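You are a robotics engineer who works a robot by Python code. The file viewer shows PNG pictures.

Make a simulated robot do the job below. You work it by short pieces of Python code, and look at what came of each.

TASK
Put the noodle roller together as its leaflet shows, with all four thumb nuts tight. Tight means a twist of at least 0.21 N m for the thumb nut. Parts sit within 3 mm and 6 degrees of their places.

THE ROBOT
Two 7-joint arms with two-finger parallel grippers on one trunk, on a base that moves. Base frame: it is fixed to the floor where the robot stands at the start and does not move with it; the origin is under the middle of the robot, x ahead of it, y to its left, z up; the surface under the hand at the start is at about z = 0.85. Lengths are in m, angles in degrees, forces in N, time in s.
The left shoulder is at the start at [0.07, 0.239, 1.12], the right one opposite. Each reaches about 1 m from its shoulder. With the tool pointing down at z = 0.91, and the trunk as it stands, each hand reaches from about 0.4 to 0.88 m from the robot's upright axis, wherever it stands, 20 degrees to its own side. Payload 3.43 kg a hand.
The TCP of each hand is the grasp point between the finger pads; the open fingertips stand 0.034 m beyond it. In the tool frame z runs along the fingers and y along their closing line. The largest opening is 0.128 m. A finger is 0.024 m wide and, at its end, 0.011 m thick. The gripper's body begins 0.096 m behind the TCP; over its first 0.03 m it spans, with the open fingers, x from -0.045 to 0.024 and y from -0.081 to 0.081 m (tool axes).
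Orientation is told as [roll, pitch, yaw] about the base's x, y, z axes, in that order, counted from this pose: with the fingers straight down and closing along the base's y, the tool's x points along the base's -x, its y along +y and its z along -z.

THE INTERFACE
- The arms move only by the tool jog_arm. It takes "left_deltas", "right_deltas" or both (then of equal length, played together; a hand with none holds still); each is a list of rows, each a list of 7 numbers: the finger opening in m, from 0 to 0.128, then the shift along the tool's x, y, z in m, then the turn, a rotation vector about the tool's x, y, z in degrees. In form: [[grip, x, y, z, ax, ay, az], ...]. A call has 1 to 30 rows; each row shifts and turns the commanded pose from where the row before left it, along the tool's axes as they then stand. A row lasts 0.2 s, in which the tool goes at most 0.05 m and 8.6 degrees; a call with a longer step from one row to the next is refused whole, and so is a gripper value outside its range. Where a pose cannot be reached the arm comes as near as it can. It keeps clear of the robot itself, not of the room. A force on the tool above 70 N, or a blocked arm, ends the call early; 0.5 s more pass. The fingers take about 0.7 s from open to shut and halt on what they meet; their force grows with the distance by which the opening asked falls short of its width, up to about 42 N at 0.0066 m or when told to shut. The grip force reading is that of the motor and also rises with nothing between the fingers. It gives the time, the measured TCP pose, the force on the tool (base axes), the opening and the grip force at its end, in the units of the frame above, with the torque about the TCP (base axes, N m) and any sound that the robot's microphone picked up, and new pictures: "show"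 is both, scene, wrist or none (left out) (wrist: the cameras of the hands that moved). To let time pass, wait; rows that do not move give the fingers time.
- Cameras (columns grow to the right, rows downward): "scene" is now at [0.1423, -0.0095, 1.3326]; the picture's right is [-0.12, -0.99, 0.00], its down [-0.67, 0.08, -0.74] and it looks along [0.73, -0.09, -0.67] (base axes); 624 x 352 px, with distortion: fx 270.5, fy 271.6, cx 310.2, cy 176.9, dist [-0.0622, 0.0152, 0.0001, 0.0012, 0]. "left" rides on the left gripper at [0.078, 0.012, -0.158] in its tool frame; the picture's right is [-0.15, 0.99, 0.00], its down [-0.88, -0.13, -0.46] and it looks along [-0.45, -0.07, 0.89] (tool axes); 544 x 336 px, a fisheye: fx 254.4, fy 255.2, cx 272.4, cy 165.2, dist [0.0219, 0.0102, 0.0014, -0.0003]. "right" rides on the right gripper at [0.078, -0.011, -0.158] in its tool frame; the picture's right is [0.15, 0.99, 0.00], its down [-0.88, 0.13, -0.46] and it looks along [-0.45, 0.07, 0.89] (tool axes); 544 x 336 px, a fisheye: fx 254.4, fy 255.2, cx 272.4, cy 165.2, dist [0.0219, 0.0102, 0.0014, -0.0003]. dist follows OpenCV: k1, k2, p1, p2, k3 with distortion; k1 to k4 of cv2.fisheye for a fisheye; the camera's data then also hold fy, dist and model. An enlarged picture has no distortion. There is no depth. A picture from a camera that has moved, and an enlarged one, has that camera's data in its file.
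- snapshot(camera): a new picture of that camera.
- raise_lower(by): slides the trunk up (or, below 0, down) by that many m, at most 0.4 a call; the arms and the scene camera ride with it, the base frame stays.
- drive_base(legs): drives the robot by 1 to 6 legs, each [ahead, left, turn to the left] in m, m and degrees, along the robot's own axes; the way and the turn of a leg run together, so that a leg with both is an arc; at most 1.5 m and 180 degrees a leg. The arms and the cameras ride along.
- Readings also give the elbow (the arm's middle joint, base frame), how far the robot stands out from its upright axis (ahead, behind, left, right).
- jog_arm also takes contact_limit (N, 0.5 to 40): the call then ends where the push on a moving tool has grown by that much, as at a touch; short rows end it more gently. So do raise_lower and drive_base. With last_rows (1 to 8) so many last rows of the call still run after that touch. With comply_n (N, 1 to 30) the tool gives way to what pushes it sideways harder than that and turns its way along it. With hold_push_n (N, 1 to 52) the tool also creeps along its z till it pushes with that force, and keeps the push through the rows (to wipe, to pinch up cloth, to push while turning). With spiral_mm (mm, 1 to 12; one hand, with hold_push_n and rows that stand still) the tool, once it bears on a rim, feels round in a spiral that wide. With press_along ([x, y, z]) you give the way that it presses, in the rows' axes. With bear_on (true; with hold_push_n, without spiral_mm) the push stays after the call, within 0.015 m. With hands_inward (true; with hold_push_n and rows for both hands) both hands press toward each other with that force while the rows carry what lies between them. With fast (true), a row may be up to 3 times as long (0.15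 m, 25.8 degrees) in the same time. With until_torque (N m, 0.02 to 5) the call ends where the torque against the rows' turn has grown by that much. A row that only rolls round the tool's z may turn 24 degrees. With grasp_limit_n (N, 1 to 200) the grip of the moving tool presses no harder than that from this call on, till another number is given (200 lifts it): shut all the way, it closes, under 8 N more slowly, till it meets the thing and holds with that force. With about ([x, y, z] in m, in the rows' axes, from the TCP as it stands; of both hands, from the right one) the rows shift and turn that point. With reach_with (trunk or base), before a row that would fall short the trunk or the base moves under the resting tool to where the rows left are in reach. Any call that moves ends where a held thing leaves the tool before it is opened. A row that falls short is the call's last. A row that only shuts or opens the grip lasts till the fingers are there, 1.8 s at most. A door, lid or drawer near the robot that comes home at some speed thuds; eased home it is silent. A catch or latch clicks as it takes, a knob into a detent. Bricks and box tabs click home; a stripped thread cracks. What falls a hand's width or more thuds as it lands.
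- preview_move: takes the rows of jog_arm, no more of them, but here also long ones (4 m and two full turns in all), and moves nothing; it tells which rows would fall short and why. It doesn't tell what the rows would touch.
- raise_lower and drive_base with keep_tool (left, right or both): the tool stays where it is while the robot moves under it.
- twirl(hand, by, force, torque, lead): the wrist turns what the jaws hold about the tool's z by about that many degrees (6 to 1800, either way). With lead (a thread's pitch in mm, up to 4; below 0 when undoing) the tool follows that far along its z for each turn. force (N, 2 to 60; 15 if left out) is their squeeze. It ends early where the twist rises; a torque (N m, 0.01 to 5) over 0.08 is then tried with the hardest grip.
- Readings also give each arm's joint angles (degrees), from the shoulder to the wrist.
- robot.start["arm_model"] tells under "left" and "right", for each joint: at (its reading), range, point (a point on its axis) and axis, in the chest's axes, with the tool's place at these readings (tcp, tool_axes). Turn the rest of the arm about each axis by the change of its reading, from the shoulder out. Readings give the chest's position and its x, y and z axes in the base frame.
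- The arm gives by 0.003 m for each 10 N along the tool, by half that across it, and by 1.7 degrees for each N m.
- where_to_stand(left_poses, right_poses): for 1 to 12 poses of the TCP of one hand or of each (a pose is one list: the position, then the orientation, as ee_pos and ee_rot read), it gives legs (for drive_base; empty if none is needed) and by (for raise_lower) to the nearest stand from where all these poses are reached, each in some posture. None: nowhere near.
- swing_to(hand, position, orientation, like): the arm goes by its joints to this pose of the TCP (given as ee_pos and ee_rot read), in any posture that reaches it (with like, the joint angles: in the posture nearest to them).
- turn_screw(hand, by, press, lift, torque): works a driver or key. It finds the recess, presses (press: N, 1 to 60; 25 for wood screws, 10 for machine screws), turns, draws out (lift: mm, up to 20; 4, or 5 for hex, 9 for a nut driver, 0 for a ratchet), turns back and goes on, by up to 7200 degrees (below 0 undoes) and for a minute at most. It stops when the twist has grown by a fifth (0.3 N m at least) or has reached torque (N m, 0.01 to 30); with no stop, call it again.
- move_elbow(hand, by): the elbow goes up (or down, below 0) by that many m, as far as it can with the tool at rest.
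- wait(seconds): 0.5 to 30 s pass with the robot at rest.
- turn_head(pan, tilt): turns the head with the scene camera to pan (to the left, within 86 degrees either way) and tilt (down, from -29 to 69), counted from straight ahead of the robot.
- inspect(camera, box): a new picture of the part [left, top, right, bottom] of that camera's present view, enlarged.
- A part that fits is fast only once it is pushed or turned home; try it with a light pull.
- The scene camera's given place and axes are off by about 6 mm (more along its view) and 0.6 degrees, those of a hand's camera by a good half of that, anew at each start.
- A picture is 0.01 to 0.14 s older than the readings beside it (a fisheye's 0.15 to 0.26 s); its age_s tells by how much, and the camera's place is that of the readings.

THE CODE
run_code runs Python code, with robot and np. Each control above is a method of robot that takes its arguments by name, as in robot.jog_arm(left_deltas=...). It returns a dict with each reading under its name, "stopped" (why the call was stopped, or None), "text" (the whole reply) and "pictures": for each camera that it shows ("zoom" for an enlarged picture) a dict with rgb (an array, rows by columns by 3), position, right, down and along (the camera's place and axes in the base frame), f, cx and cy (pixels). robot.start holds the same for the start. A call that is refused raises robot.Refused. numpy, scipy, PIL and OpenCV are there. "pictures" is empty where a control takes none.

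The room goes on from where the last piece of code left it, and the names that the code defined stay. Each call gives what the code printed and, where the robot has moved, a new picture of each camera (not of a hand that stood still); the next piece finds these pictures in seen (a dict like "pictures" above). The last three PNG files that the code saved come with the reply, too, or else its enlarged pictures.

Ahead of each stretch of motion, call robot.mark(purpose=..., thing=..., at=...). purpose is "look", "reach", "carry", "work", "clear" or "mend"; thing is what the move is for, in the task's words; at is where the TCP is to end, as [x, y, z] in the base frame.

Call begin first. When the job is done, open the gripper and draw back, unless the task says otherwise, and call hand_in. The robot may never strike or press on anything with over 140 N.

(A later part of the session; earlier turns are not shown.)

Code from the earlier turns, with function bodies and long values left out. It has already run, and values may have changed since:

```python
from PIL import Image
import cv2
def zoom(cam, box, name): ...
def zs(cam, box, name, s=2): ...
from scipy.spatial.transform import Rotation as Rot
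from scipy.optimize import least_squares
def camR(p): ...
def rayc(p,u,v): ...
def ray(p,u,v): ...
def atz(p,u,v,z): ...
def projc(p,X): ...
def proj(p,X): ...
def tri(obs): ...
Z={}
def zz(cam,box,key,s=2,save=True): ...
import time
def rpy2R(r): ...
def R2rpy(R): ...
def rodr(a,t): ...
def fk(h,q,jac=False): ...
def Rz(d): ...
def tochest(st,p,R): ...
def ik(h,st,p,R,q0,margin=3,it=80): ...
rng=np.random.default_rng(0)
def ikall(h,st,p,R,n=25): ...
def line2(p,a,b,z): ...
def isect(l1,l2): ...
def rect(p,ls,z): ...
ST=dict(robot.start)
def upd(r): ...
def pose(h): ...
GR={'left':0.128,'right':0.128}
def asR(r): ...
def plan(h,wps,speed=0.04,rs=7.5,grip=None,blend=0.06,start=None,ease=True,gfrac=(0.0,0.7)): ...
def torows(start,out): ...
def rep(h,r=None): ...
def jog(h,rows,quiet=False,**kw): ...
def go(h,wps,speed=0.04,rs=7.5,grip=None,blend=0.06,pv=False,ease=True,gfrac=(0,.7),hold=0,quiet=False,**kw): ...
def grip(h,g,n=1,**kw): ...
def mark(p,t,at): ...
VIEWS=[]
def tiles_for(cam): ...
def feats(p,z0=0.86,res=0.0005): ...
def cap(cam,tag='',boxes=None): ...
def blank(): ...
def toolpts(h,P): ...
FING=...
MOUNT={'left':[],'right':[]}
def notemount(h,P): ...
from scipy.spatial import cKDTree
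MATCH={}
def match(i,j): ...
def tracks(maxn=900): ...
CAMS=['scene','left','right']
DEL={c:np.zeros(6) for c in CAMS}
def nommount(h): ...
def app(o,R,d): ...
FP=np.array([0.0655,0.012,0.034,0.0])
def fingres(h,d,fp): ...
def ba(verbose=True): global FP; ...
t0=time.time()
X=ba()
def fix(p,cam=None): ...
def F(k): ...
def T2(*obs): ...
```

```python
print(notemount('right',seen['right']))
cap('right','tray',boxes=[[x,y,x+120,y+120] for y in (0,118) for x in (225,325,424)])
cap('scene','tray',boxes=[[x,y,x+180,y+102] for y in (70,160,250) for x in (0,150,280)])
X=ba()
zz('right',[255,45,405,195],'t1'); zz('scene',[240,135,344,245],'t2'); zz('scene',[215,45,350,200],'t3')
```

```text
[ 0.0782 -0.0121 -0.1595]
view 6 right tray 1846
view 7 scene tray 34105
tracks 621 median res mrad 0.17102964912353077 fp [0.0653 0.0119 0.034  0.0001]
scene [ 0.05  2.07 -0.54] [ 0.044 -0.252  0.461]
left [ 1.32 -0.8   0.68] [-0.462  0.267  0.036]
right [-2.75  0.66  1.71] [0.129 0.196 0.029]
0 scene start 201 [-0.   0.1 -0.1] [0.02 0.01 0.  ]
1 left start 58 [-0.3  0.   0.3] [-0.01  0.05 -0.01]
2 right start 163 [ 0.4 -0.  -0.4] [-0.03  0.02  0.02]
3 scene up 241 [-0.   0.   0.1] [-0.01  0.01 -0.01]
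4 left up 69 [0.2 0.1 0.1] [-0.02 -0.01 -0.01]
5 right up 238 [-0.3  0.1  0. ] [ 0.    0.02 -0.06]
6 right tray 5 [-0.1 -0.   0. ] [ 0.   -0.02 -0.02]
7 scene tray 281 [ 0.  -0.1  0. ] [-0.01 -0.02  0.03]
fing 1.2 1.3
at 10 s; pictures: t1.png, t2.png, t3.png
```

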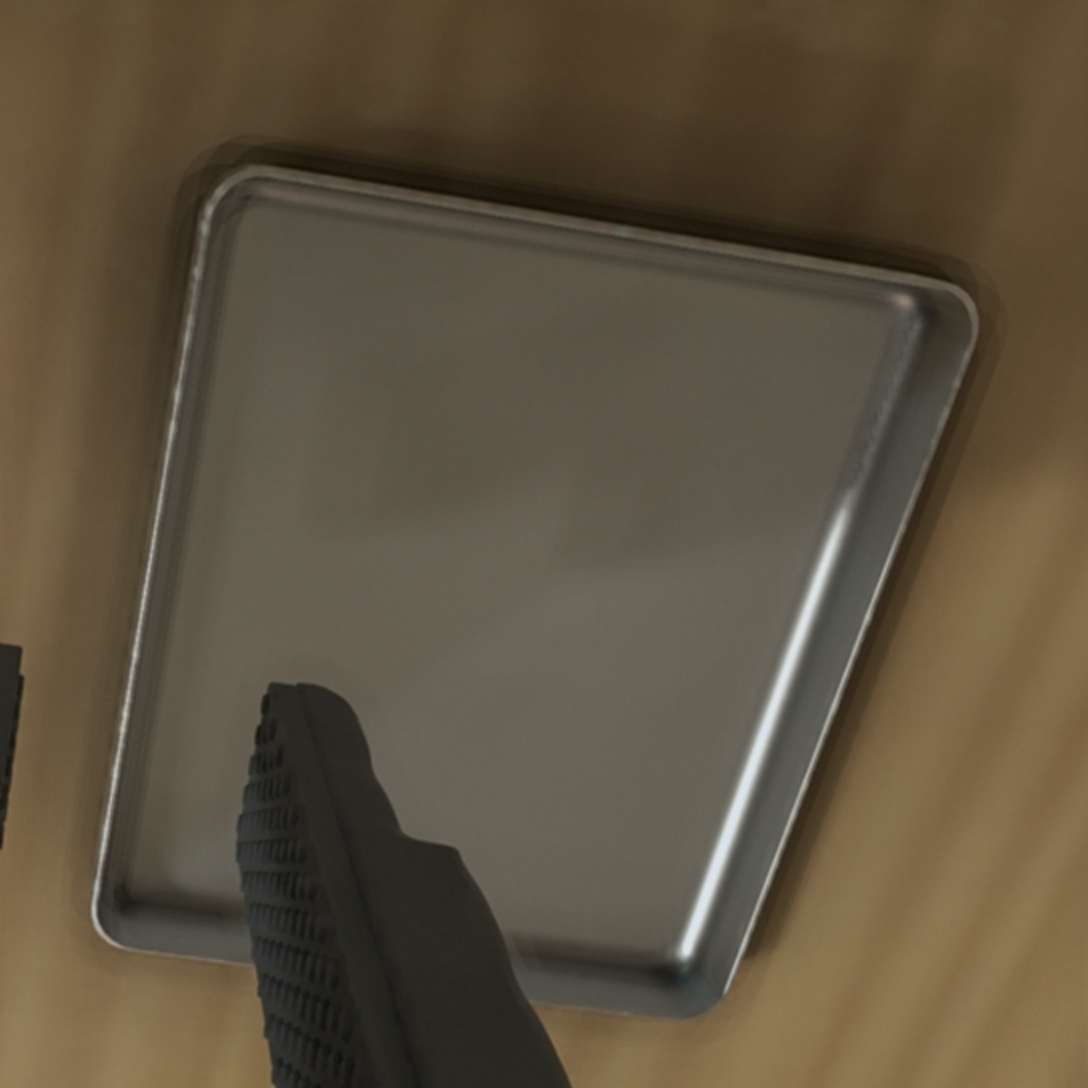

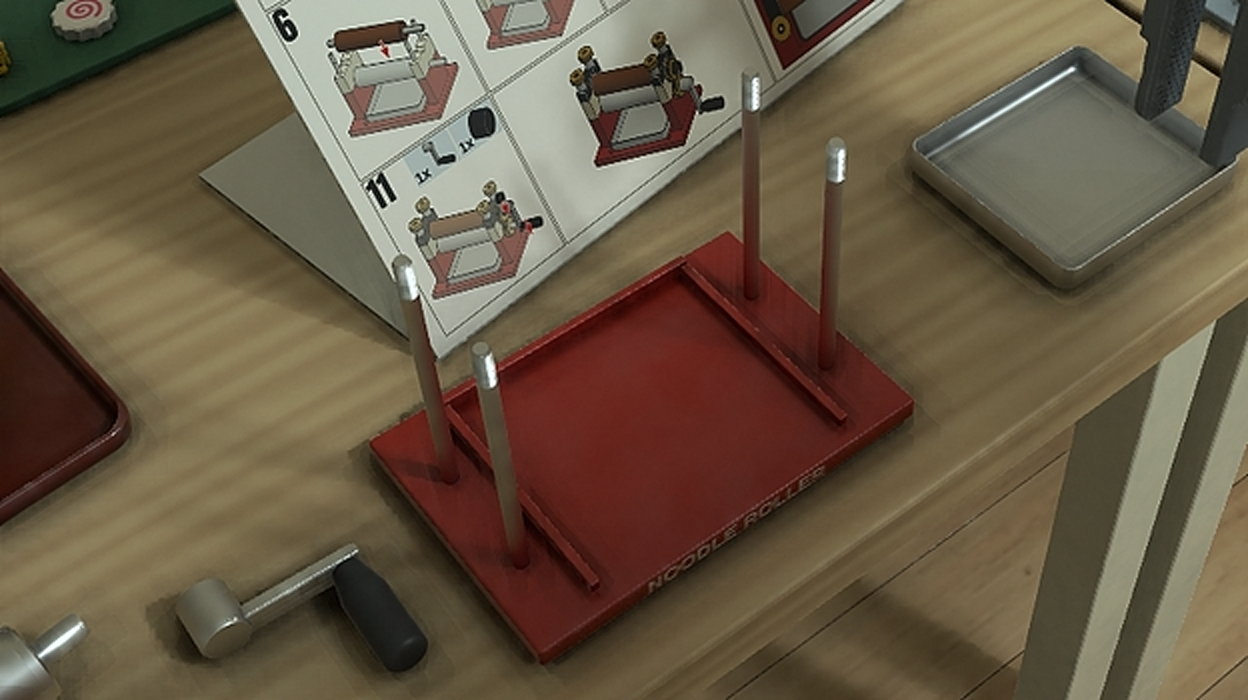

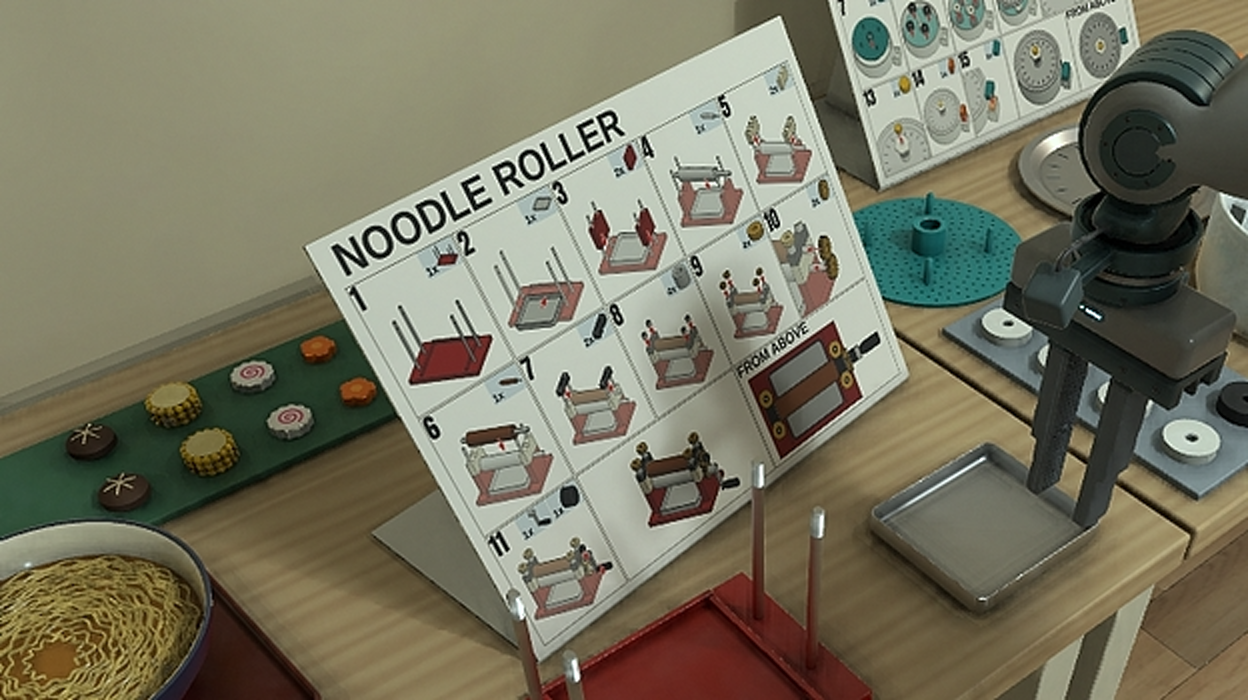

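```python
def mount(h): return app(*nommount(h),DEL[h])
def TF(k):
    """zoom picture as a camera in the TOOL frame"""
    p=Z[k]; q=dict(p); t,R=mount(p['cam']); q['position']=t; q['right'],q['down'],q['along']=R.T; return q
def bestpose(h,P=None):
    P=P or seen[h]; t,R=nommount(h); Rt=camR(P)@R.T; pt=np.array(P['position'])-Rt@t; p,Q=pose(h)
    return (p+pt)/2,Rot.from_matrix(np.array([Rt,Q])).mean().as_matrix()
p,R=bestpose('right'); print(p,R2rpy(R))
for z in (.868,.870):
    C=rect(F('t1'),[((200,230),(94,905)),((125,950),(680,1019)),((735,975),(972,355)),((930,280),(280,167))],z)
print('rods',T2(('t2',483,349),('sB',293,170)),T2(('t2',402,261),('sB',236,77)),T2(('t2',835,144),('sB',724,115),('rT',820,760)),T2(('t2',750,74),('sB',641,30),('rT',910,1005)))
print('corners',T2(('t2',541,650),('sP',246,615),('rA',1010,507)),T2(('t2',914,402),('sP',1164,463),('rA',636,475)),T2(('t2',370,441),('sP',46,156),('rA',1016,724)),T2(('t2',728,232),('sP',835,44)))
for z in (.865,):
    rect(F('sP'),[((250,615),(1160,464)),((1164,462),(836,45)),((830,44),(50,155)),((46,158),(244,615))],z)
    print('rail in front',atz(F('sP'),406,535,z+.006),atz(F('sP'),989,437,z+.006),'in back',atz(F('sP'),218,153,z+.006),atz(F('sP'),727,70,z+.006))
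    print('stop foot',atz(F('sP'),718,87,z),atz(F('sP'),365,136,z))
    print('rods',[atz(F('sP'),u,v,z) for u,v in [(176,265),(262,450),(857,163),(987,334)]])
print('leaflet',T2(('t3',305,246),('zl',262,126)),T2(('t3',781,15),('zl',933,34)),T2(('t3',538,659),('sB',197,235)),T2(('t3',908,374),('sB',851,62)))
```

```text
[ 0.4895 -0.5631  0.9597] [ -0.0779   0.2089 -86.4198]
[[0.495, -0.6248], [0.6129, -0.6168], [0.6056, -0.4871], [0.4864, -0.4935]] sides [np.float64(118.2), np.float64(130.0), np.float64(119.4), np.float64(131.5)] ang [np.float64(-86.2), np.float64(3.9), np.float64(93.2), np.float64(-176.9)] [ 0.55   -0.5555]
[[0.4948, -0.6237], [0.6118, -0.6158], [0.6045, -0.4871], [0.4862, -0.4935]] sides [np.float64(117.2), np.float64(128.9), np.float64(118.4), np.float64(130.5)] ang [np.float64(-86.2), np.float64(3.9), np.float64(93.2), np.float64(-176.9)] [ 0.5493 -0.555 ]
rods (array([ 0.5041, -0.1958,  1.0076]), [0.5, 0.5]) (array([ 0.5584, -0.1912,  1.0099]), [0.5, 0.5]) (array([ 0.5138, -0.3662,  1.0082]), [0.3, 0.9, 0.8]) (array([ 0.5687, -0.3623,  1.009 ]), [0.2, 0.3, 0.2])
corners (array([ 0.46  , -0.1787,  0.8665]), [1.3, 0.5, 0.7]) (array([ 0.4734, -0.3866,  0.8642]), [0.7, 0.7, 0.6]) (array([ 0.5969, -0.1705,  0.8661]), [0.5, 0.3, 0.3]) (array([ 0.6102, -0.3773,  0.8654]), [0.3, 0.3])
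[[0.4735, -0.3868], [0.6112, -0.3776], [0.598, -0.1703], [0.4606, -0.1783]] sides [np.float64(138.0), np.float64(207.7), np.float64(137.6), np.float64(209.0)] ang [np.float64(-86.5), np.float64(3.9), np.float64(93.6), np.float64(-176.7)] [ 0.5358 -0.2782]
rail in front [ 0.4719 -0.2155  0.871 ] [ 0.4809 -0.3485  0.871 ] in back [ 0.5875 -0.2095  0.871 ] [ 0.5993 -0.3422  0.871 ]
stop foot [ 0.5997 -0.3417  0.865 ] [ 0.5944 -0.2493  0.865 ]
rods [array([ 0.5585, -0.1917,  0.865 ]), array([ 0.5025, -0.195 ,  0.865 ]), array([ 0.5697, -0.3634,  0.865 ]), array([ 0.5137, -0.3673,  0.865 ])]
leaflet (array([ 0.7723, -0.188 ,  1.1178]), [0.3, 0.3]) (array([ 0.8707, -0.5988,  1.1156]), [0.1, 0.1]) (array([ 0.6422, -0.2242,  0.8454]), [1.8, 1.8]) (array([ 0.7267, -0.6325,  0.8554]), [0.5, 0.5])
at 10 s; pictures: none, as the robot has not moved
```

```python
def setbest(h):
    p,R=bestpose(h); ST[h+'_ee_pos']=list(p); ST[h+'_ee_rot']=list(R2rpy(R)); return p,R
setbest('right')
BC=np.array([0.536,-0.2788]); BY=3.7
def B(x,y,z): return np.r_[BC+Rz(BY)[:2,:2]@[x,y],z]
go('right',[([0.4912,-0.5581,0.925],[0,0,-86.4]),([0.4912,-0.5581,0.892],None)],speed=0.03,contact_limit=None) if False else go('right',[([0.4912,-0.5581,0.925],[0,0,-86.4]),([0.4912,-0.5581,0.892],None)],speed=0.025)
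grip('right',0.0)
mark('carry','tray',B(-0.058,0,0.905))
go('right',[([0.485,-0.556,0.925],None)],speed=0.02,hold=2)
```

```text
right t 11.9 pos [0.4923, -0.557, 0.8941] rot [0.2, 0.0, -86.4] F [-1.1, 1.1, 1.1] T [-0.01, 0.04, 0.06] open 0.0303 gf 0.4 
   q [84.7, 77.5, -108.3, 99.8, -95.6, 66.8, -70.1] elbow [0.1924, -0.6516, 1.2652] stopped None
   TEXT: ["right joints allow a turn about the tool's z of: [240.0, -100.0]"]
right t 12.5 pos [0.4926, -0.5573, 0.8939] rot [0.1, 0.1, -86.4] F [0.1, -0.9, 0.5] T [-0.02, -0.01, -0.04] open 0.0023 gf 41.9 
   q [84.7, 77.5, -108.2, 99.7, -95.5, 66.9, -70.1] elbow [0.1924, -0.6516, 1.2652] stopped None
   TEXT: ["right joints allow a turn about the tool's z of: [240.0, -100.0]"]
right t 13.8 pos [0.4855, -0.556, 0.9256] rot [0.0, 0.0, -86.3] F [-0.4, -0.4, -1.5] T [-0.05, 0.06, 0.0] open 0.0023 gf 42.3 
   q [87.1, 79.7, -106.2, 102.7, -95.0, 71.4, -69.8] elbow [0.1767, -0.6525, 1.2704] stopped None
   TEXT: ["right joints allow a turn about the tool's z of: [240.0, -100.0]"]
at 14 s; pictures: scene, right
```

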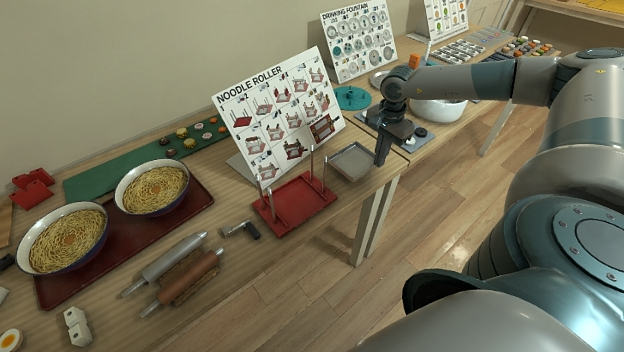

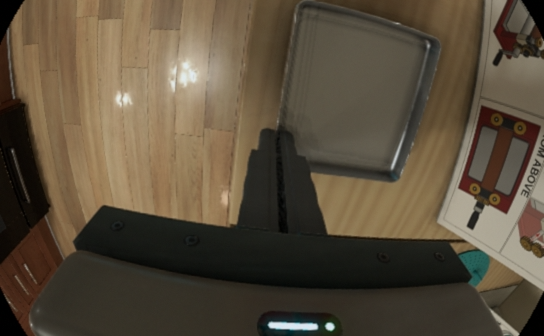

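```python
print(notemount('right',seen['right']),bestpose('right')[0])
zz('right',[270,0,450,185],'t1'); zz('scene',[310,125,414,185],'t2')
```

```text
[ 0.0771 -0.0125 -0.1567] [ 0.4852 -0.5566  0.9248]
at 14 s; pictures: t1.png, t2.png
```

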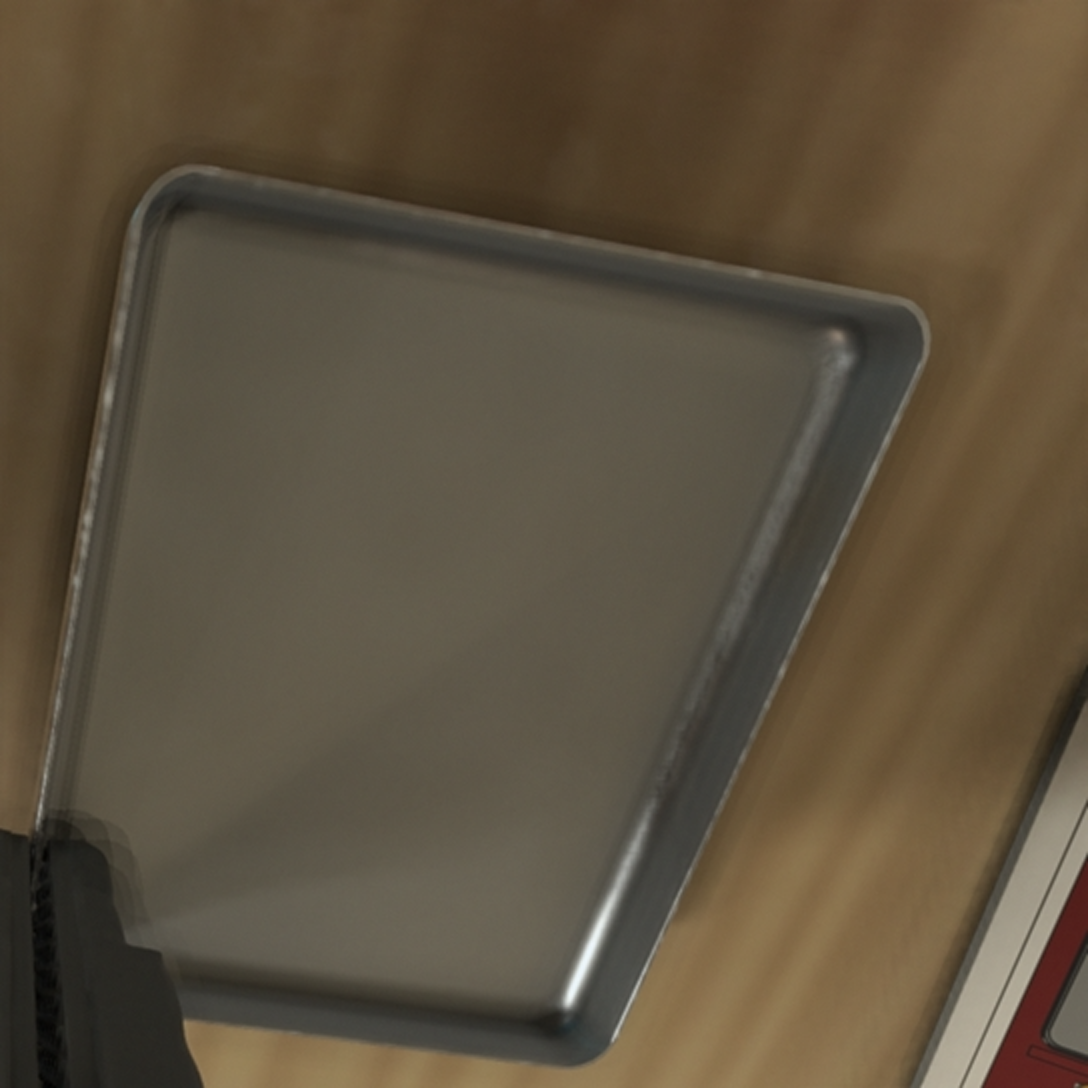

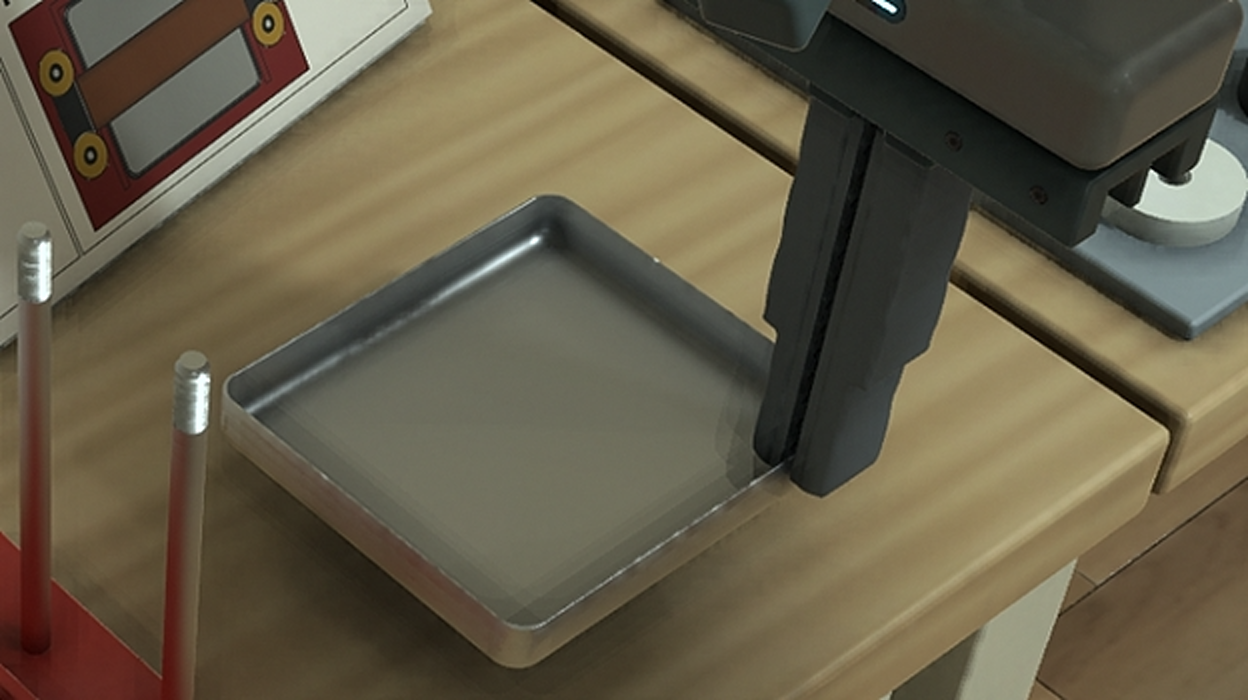

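```python
for zt in (0.020,0.022,0.024):
    rect(TF('t1'),[((128,240),(38,830)),((185,1019),(560,1065)),((618,1035),(925,360)),((890,293),(215,167))],zt)
setbest('right')
wp=[(B(-0.172,-0.22,0.93),[0,0,-86.3]),(B(-0.18,0,0.93),None),(B(-0.10,0,0.919),None)]
go('right',wp,pv=True,speed=0.035,blend=0.03)
```

```text
[[-0.0148, -0.0013], [-0.0138, 0.1116], [0.1112, 0.1114], [0.1112, -0.0028]] sides [np.float64(113.0), np.float64(125.0), np.float64(114.2), np.float64(126.0)] ang [np.float64(179.3), np.float64(89.5), np.float64(-0.1), np.float64(-90.0)] [0.0485 0.0547]
[[-0.0158, -0.0012], [-0.0148, 0.1131], [0.1116, 0.1128], [0.1116, -0.0026]] sides [np.float64(114.2), np.float64(126.4), np.float64(115.5), np.float64(127.5)] ang [np.float64(179.3), np.float64(89.5), np.float64(-0.1), np.float64(-90.0)] [0.0482 0.0555]
[[-0.0169, -0.001], [-0.0158, 0.1145], [0.112, 0.1142], [0.112, -0.0025]] sides [np.float64(115.5), np.float64(127.8), np.float64(116.7), np.float64(128.9)] ang [np.float64(179.3), np.float64(89.5), np.float64(-0.1), np.float64(-90.0)] [0.0478 0.0563]
14 every row is in reach
at 14 s; pictures: scene
```

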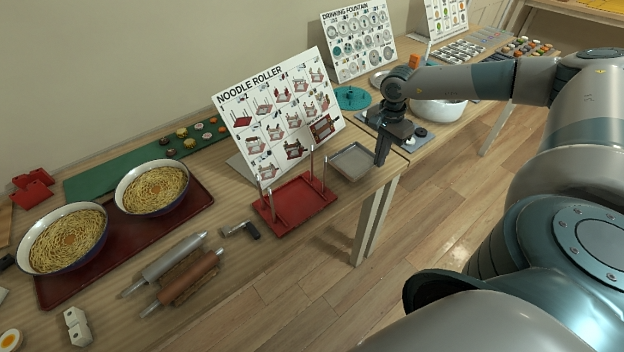

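```python
for n,a,b in [('front-left',(150,185),(524,628)),('back-left',(924,312),(226,385)),('back-right',(598,1057),(547,196))]:
    print(n,T2(('t1',*a),('t2',*b)))
print('tip',proj(F('t2'),toolpts('right',[[.012,-.012,.034],[-.012,-.012,.034],[.012,-.001,.034]])))
r=upd(robot.snapshot(camera='right')); print(r['text'])
zz('right',[240,90,340,190],'t3')
```

```text
front-left (array([ 0.4774, -0.4484,  0.8994]), [0.2, 0.2])
back-left (array([ 0.5882, -0.4398,  0.9012]), [0.5, 0.5])
back-right (array([ 0.5985, -0.5632,  0.8992]), [0.0, 0.0])
tip [[811.5401 501.5154]
 [872.1934 460.4374]
 [780.0703 478.3625]]
taken
at 14 s; pictures: t3.png
```

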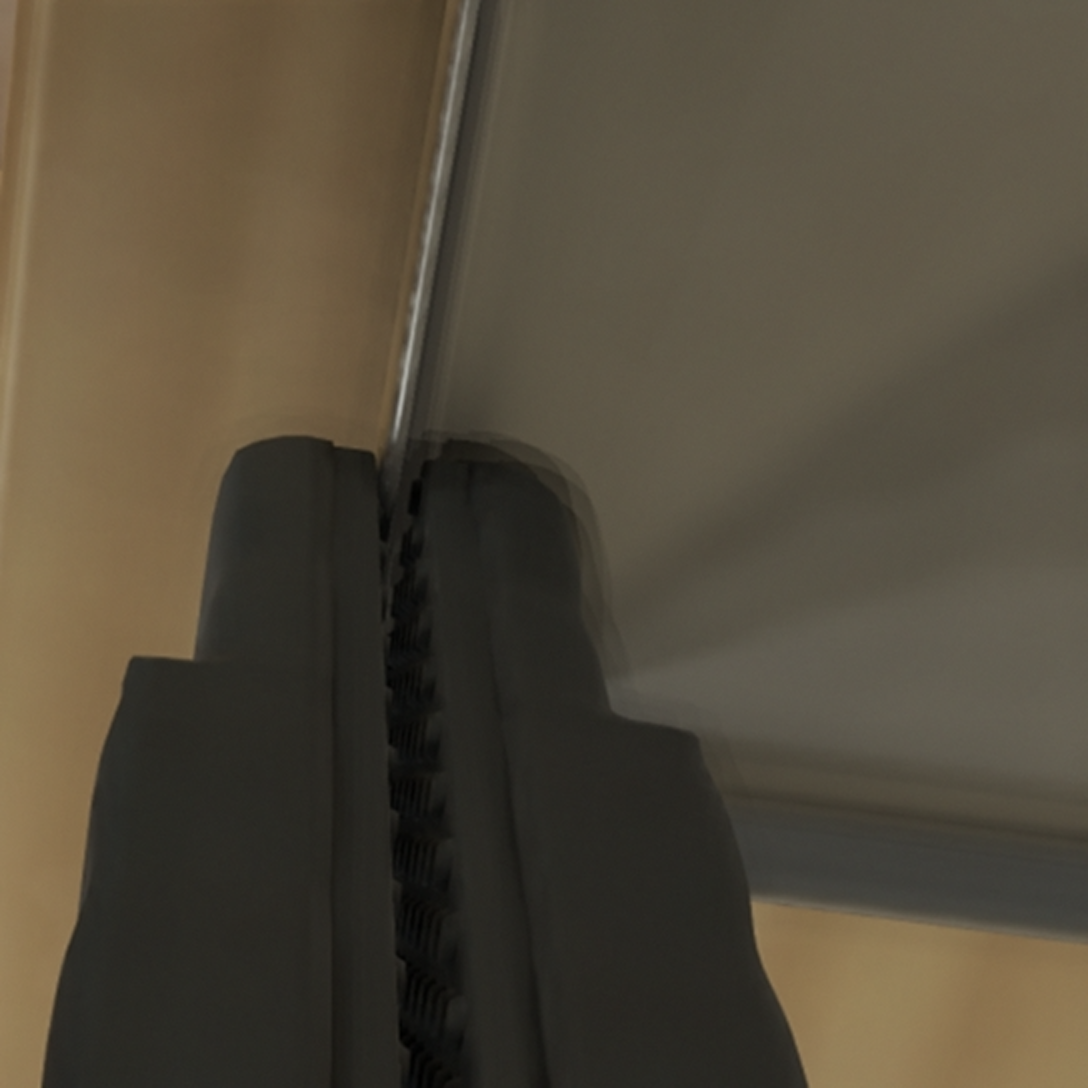

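```python
def draw(key,pts,out=None,lines=(),col=(0,255,0),cam=None,labels=False):
    p=cam or F(key); im=Z[key]['rgb'].copy(); uv=proj(p,np.array(pts,float))
    for a,b in lines: cv2.line(im,tuple(np.round(uv[a]).astype(int).tolist()),tuple(np.round(uv[b]).astype(int).tolist()),col,1,cv2.LINE_AA)
    for i,q in enumerate(uv):
        if np.abs(q).max()<1e4:
            cv2.circle(im,(int(round(q[0])),int(round(q[1]))),2,(255,0,0),-1)
            if labels: cv2.putText(im,str(i),(int(q[0])+4,int(q[1])-4),0,.5,(255,255,0))
    Image.fromarray(im).save((out or key)+'.png')
zz('scene',[355,75,445,145],'g1',save=False)
bx=[[x,y,z] for z in (-.096,-.126) for x,y in ((.024,-.081),(-.045,-.081),(-.045,.081),(.024,.081))]
draw('g1',toolpts('right',bx),lines=[(0,1),(1,2),(2,3),(3,0),(4,5),(5,6),(6,7),(7,4),(0,4),(1,5),(2,6),(3,7)])
```

```text
at 14 s; pictures: g1.png
```

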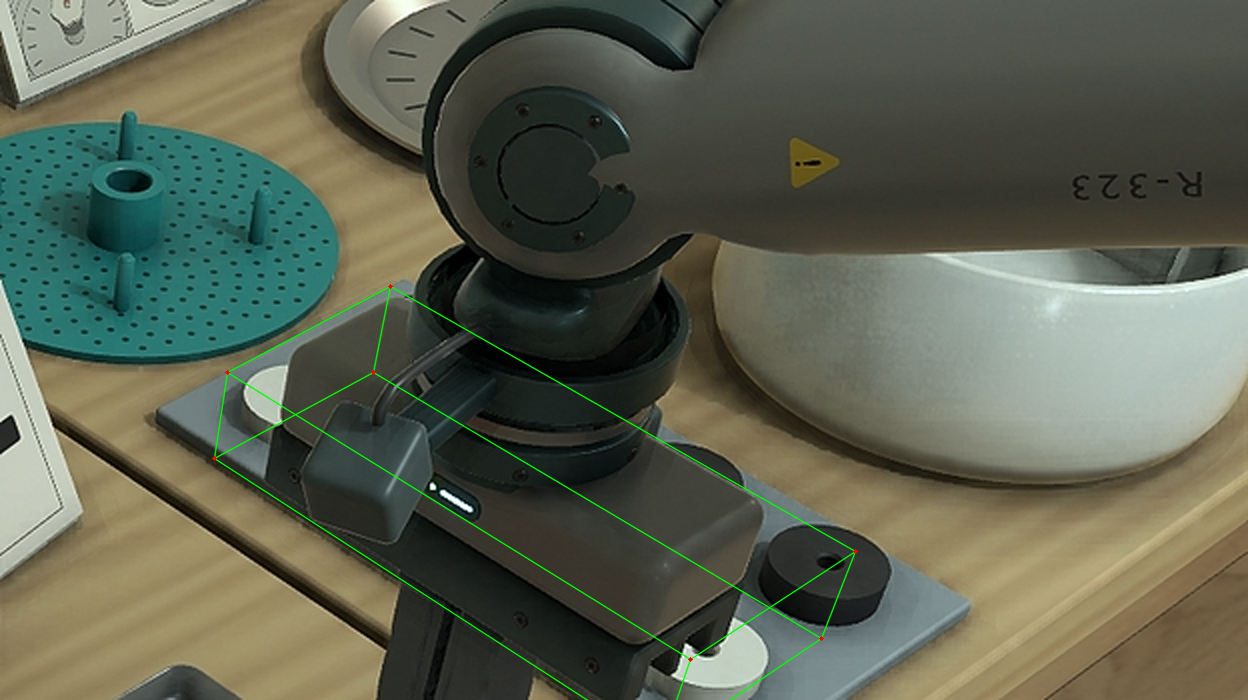

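```python
setbest('right')
mark('carry','tray',B(-0.058,-0.048,0.9065))
wp=[(B(-0.175,-0.235,0.93),[0,0,-86.3]),(B(-0.178,-0.048,0.93),None),(B(-0.092,-0.048,0.921),None)]
go('right',wp,speed=0.03,blend=0.028)
print(notemount('right',seen['right']),bestpose('right')[0],B(-0.092,-0.048,0.921))
zz('right',[270,0,470,200],'t1'); zz('scene',[240,165,344,245],'t2')
```

```text
right t 18.2 pos [0.4461, -0.3326, 0.9214] rot [0.2, 0.0, -86.3] F [0.8, 0.4, -1.6] T [-0.07, 0.05, 0.0] open 0.0023 gf 42.0 
   q [82.0, 64.6, -104.4, 127.4, -106.7, 75.0, -28.2] elbow [0.2804, -0.6125, 1.253] stopped None
   TEXT: ["right joints allow a turn about the tool's z of: [200.0, -140.0]"]
[-0.1484  0.013  -0.1609] [ 0.4616 -0.4224  0.9224] [ 0.4473 -0.3326  0.921 ]
at 18 s; pictures: scene, right, t1.png, t2.png
```

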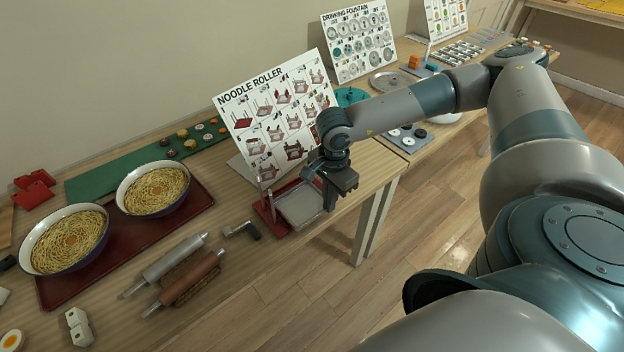

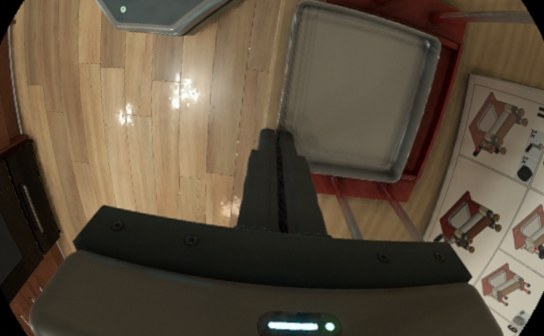

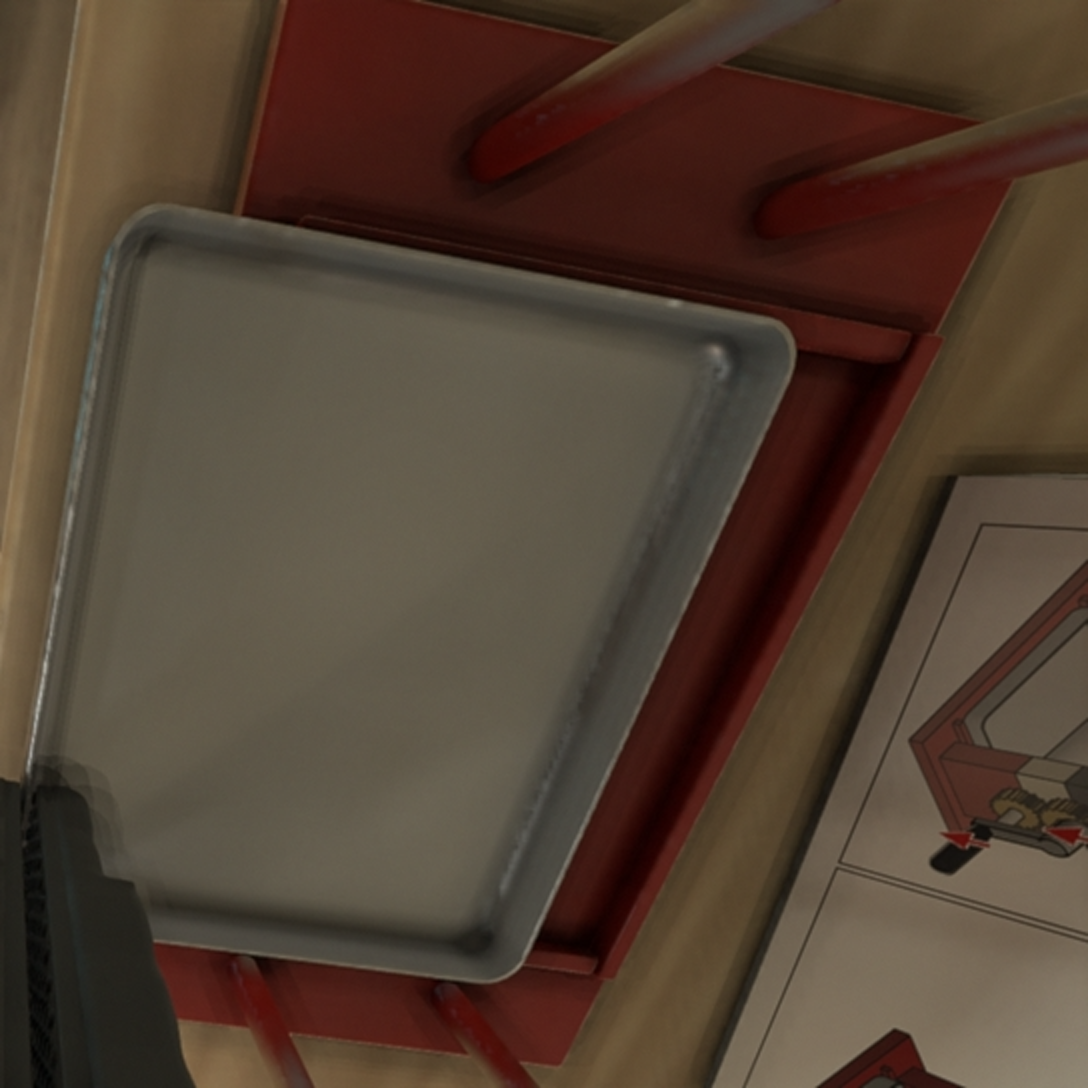

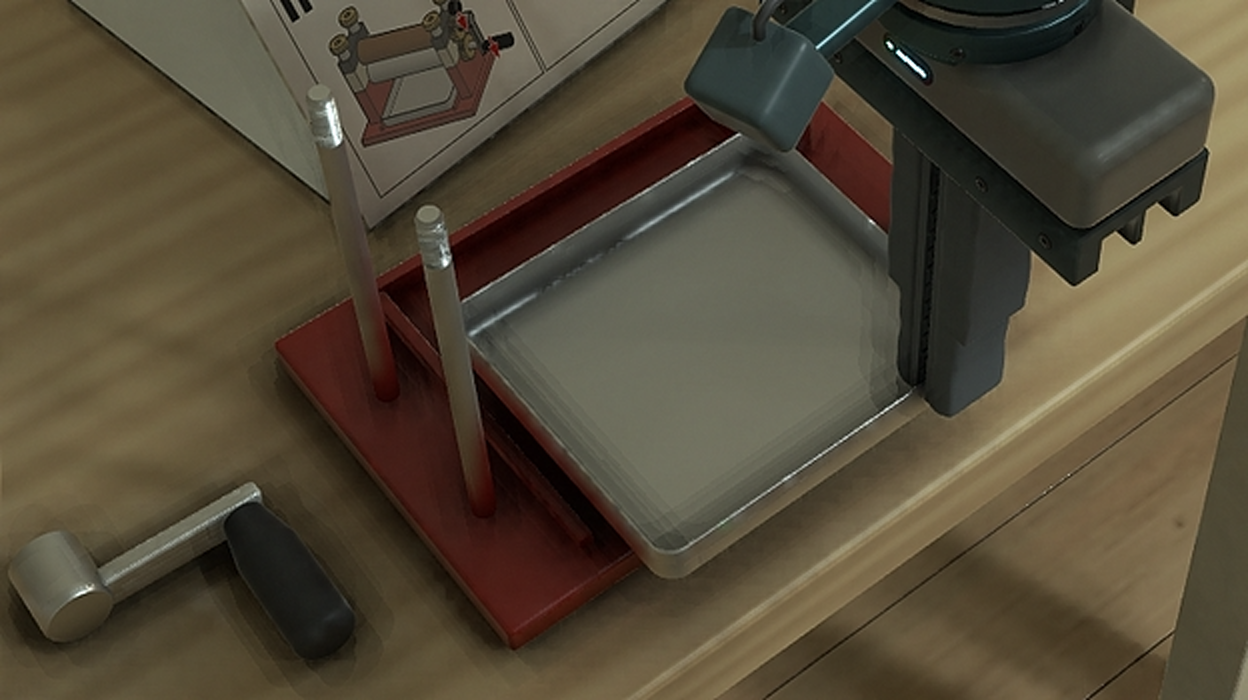

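```python
MOUNT['right'].pop()
def bestpose(h,P=None):
    P=P or robot.snapshot(camera=h)['pictures'][h]
    t,R=nommount(h); Rt=camR(P)@R.T; pt=np.array(P['position'])-Rt@t; p,Q=pose(h)
    assert np.linalg.norm(p-pt)<0.008,(p,pt)
    return (p+pt)/2,Rot.from_matrix(np.array([Rt,Q])).mean().as_matrix()
def loc(X):
    X=np.atleast_2d(X); return np.c_[(X[:,:2]-BC)@Rz(BY)[:2,:2],X[:,2]].squeeze()
print(notemount('right',seen['right']),loc(bestpose('right')[0]))
f=F('t1')
for n,u,v,z in [('rod LN',497,157,.865),('rod LF',783,211,.865),('rod RN',245,965,.865),('rod RF',447,991,.865),('corner BR',566,1066,.865),('Lrail in back',900,361,.871),('Rrail in back',597,960,.871)]:
    print(n,loc(atz(f,u,v,z)))
for n,a,b in [('front-left',(125,220),(667,548)),('back-left',(790,332),(461,318))]:
    print(n,loc(T2(('t1',*a),('t2',*b))[0]))
for z in (.896,.898):
    print([loc(atz(f,u,v,z)) for u,v in [(180,206),(760,316),(160,941),(480,981),(100,280),(25,770),(790,375),(527,962)]])
```

```text
[ 0.0779 -0.012  -0.1578] [-0.0931 -0.0481  0.9213]
rod LN [-0.0264  0.0853  0.865 ]
rod LF [0.029  0.0857 0.865 ]
rod RN [-0.0276 -0.0854  0.865 ]
rod RF [ 0.0279 -0.0854  0.865 ]
corner BR [ 0.0696 -0.1041  0.865 ]
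Lrail in back [0.0595 0.0657 0.871 ]
Rrail in back [ 0.0587 -0.0678  0.871 ]
front-left [-0.0932  0.0607  0.8986]
back-left [0.0155 0.0616 0.8992]
[array([-0.0854,  0.0637,  0.896 ]), array([0.0126, 0.0636, 0.896 ]), array([-0.0595, -0.0656,  0.896 ]), array([ 0.0145, -0.0652,  0.896 ]), array([-0.096 ,  0.0523,  0.896 ]), array([-0.0952, -0.0311,  0.896 ]), array([0.0219, 0.0565, 0.896 ]), array([ 0.0232, -0.0589,  0.896 ])]
[array([-0.0856,  0.0633,  0.898 ]), array([0.0113, 0.0632, 0.898 ]), array([-0.0601, -0.0646,  0.898 ]), array([ 0.0132, -0.0642,  0.898 ]), array([-0.0961,  0.052 ,  0.898 ]), array([-0.0953, -0.0304,  0.898 ]), array([0.0205, 0.0562, 0.898 ]), array([ 0.0217, -0.058 ,  0.898 ])]
at 18 s; pictures: none, as the robot has not moved
```

```python
def rel(h,d,n=1,g=None,rot=None,hold=0,**kw):
    """world-frame shift d in n rows"""
    p,R=pose(h); dt=R.T@np.array(d,float)/n; g=GR[h] if g is None else g
    w=[0,0,0] if rot is None else list(R.T@np.array(rot,float)/n)
    return jog(h,[[g]+[float(x) for x in dt]+[float(x) for x in w]]*n+[[g,0,0,0,0,0,0]]*hold,**kw)
def Bd(x,y,z): return Rz(BY)@np.array([x,y,z],float)
r=rel('right',Bd(0.008,0,-0.017),n=6,contact_limit=4)
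print(loc(bestpose('right')[0]))
```

```text
right t 20.1 pos [0.4533, -0.3321, 0.9074] rot [0.3, 0.1, -86.2] F [1.8, 0.3, -0.7] T [0.04, 0.05, -0.02] open 0.0023 gf 41.9 
   q [81.5, 63.6, -105.9, 125.6, -107.8, 73.1, -28.6] elbow [0.2854, -0.6084, 1.2473] stopped stopped in row 6 (right hand): the force on the tool changed by as much as was asked; the commanded pose now lies on the row's line, as far along as the tool got
   TEXT: ["right joints allow a turn about the tool's z of: [200.0, -140.0]", "stopped in row 6 (right hand): the force on the tool changed by as much as was asked; the commanded pose now lies on the row's line, as far along as the tool got"]
[-0.0863 -0.0478  0.9073]
at 20 s; pictures: scene, right
```

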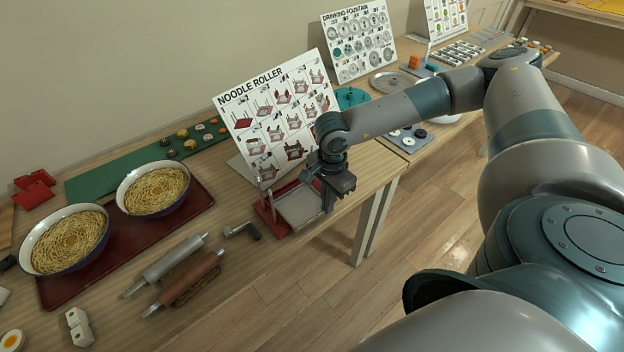

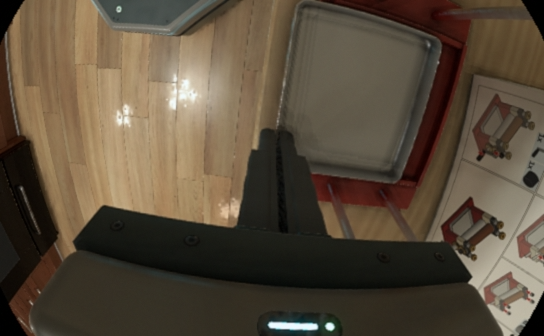

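```python
mark('work','tray',B(-0.056,-0.048,0.9075))
r=rel('right',Bd(0.0305,0,0.0004),n=8,contact_limit=3.5)
print(loc(bestpose('right')[0]))
zz('right',[270,0,470,200],'t1'); zz('scene',[240,165,344,245],'t2')
```

```text
right t 22.2 pos [0.4822, -0.3301, 0.9074] rot [0.2, 0.1, -86.2] F [1.5, 0.0, 0.3] T [-0.05, 0.06, -0.02] open 0.0023 gf 41.7 
   q [81.7, 61.1, -104.8, 120.7, -105.5, 73.1, -31.4] elbow [0.3001, -0.5987, 1.2501] stopped None
   TEXT: ["right joints allow a turn about the tool's z of: [200.0, -140.0]"]
[-0.0568 -0.048   0.9077]
at 22 s; pictures: scene, right, t1.png, t2.png
```

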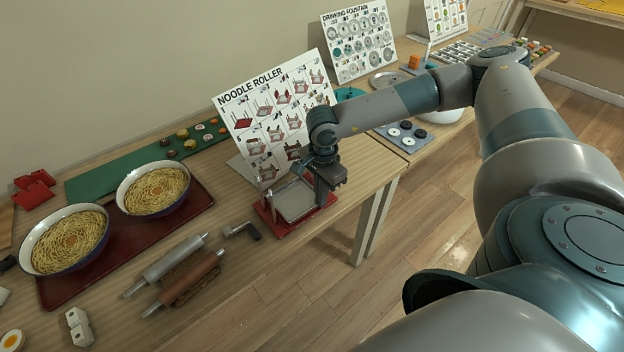

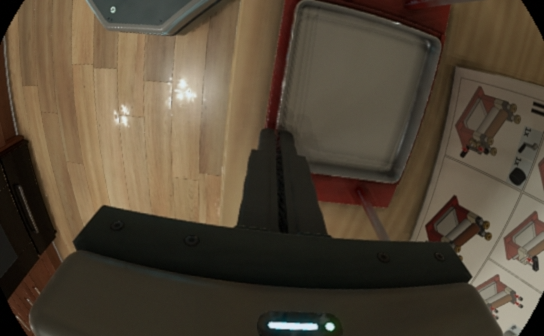

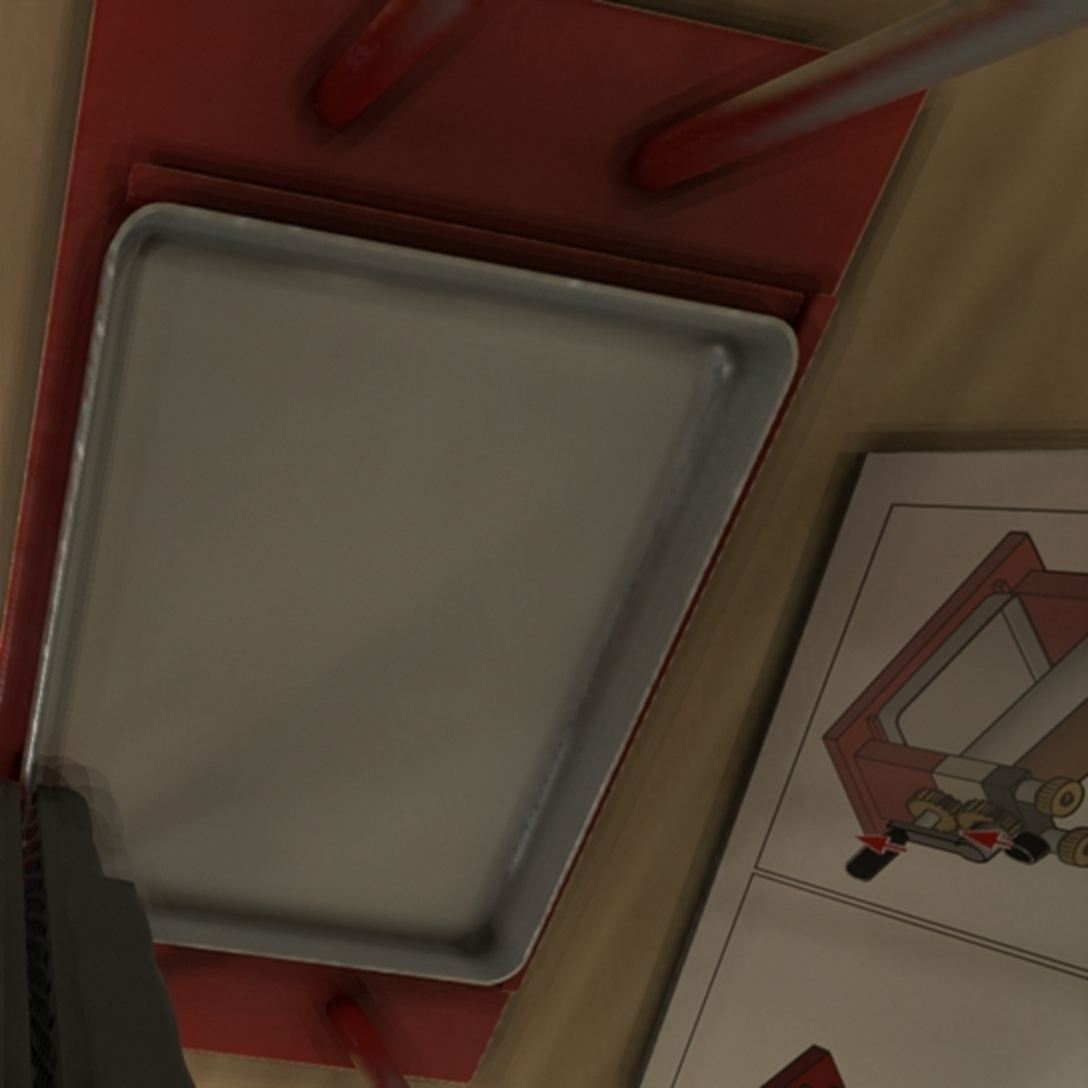

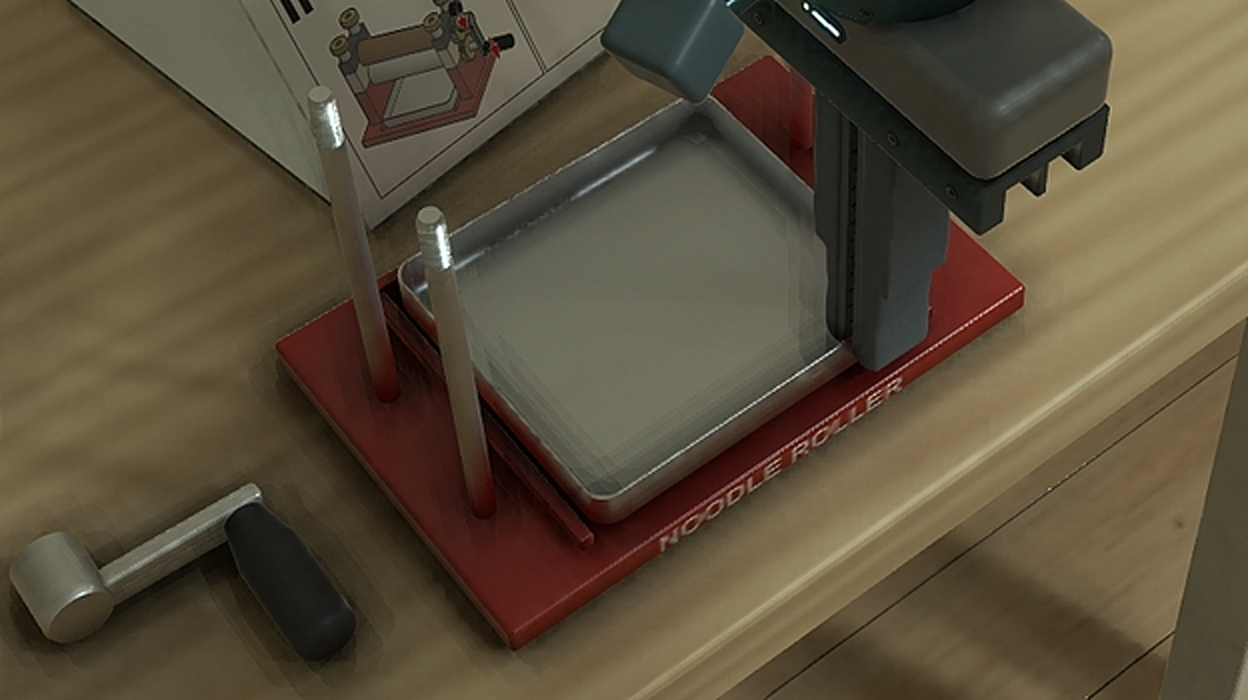

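```python
r=rel('right',Bd(0.002,0,0.0),n=3,contact_limit=3)
mark('clear','tray',[0.38,-0.42,1.12])
grip('right',0.016)
setbest('right')
p,R=pose('right')
go('right',[(p+Bd(0,0.002,0.05),None),(p+Bd(-0.07,0,0.13),None),([0.38,-0.42,1.12],None)],speed=0.04,blend=0.03)
zz('scene',[240,165,344,245],'t2')
```

```text
right t 23.2 pos [0.4835, -0.3297, 0.908] rot [0.2, 0.1, -86.3] F [-2.0, 0.5, -0.5] T [0.1, 0.1, -0.04] open 0.0023 gf 41.7 
   q [81.7, 60.9, -104.7, 120.4, -105.4, 73.1, -31.4] elbow [0.3041, -0.6014, 1.2496] stopped None
   TEXT: ["right joints allow a turn about the tool's z of: [200.0, -140.0]"]
right t 23.8 pos [0.4852, -0.3293, 0.9079] rot [0.1, 0.1, -86.3] F [-0.4, 0.0, 1.5] T [-0.01, -0.01, -0.03] open 0.0162 gf 0.0 
   q [81.7, 60.8, -104.7, 120.2, -105.2, 73.1, -31.6] elbow [0.3027, -0.5952, 1.2496] stopped None
   TEXT: ["right joints allow a turn about the tool's z of: [200.0, -140.0]"]
right t 26.1 pos [0.3804, -0.4186, 1.1187] rot [0.2, 0.2, -86.3] F [-0.8, 0.6, 0.1] T [0.06, -0.02, 0.01] open 0.0162 gf 0.0 
   q [102.9, 84.1, -90.8, 135.5, -80.6, 97.1, -41.8] elbow [0.1482, -0.6625, 1.309] stopped None
   TEXT: ["right joints allow a turn about the tool's z of: [210.0, -130.0]"]
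at 26 s; pictures: scene, right, t2.png
```

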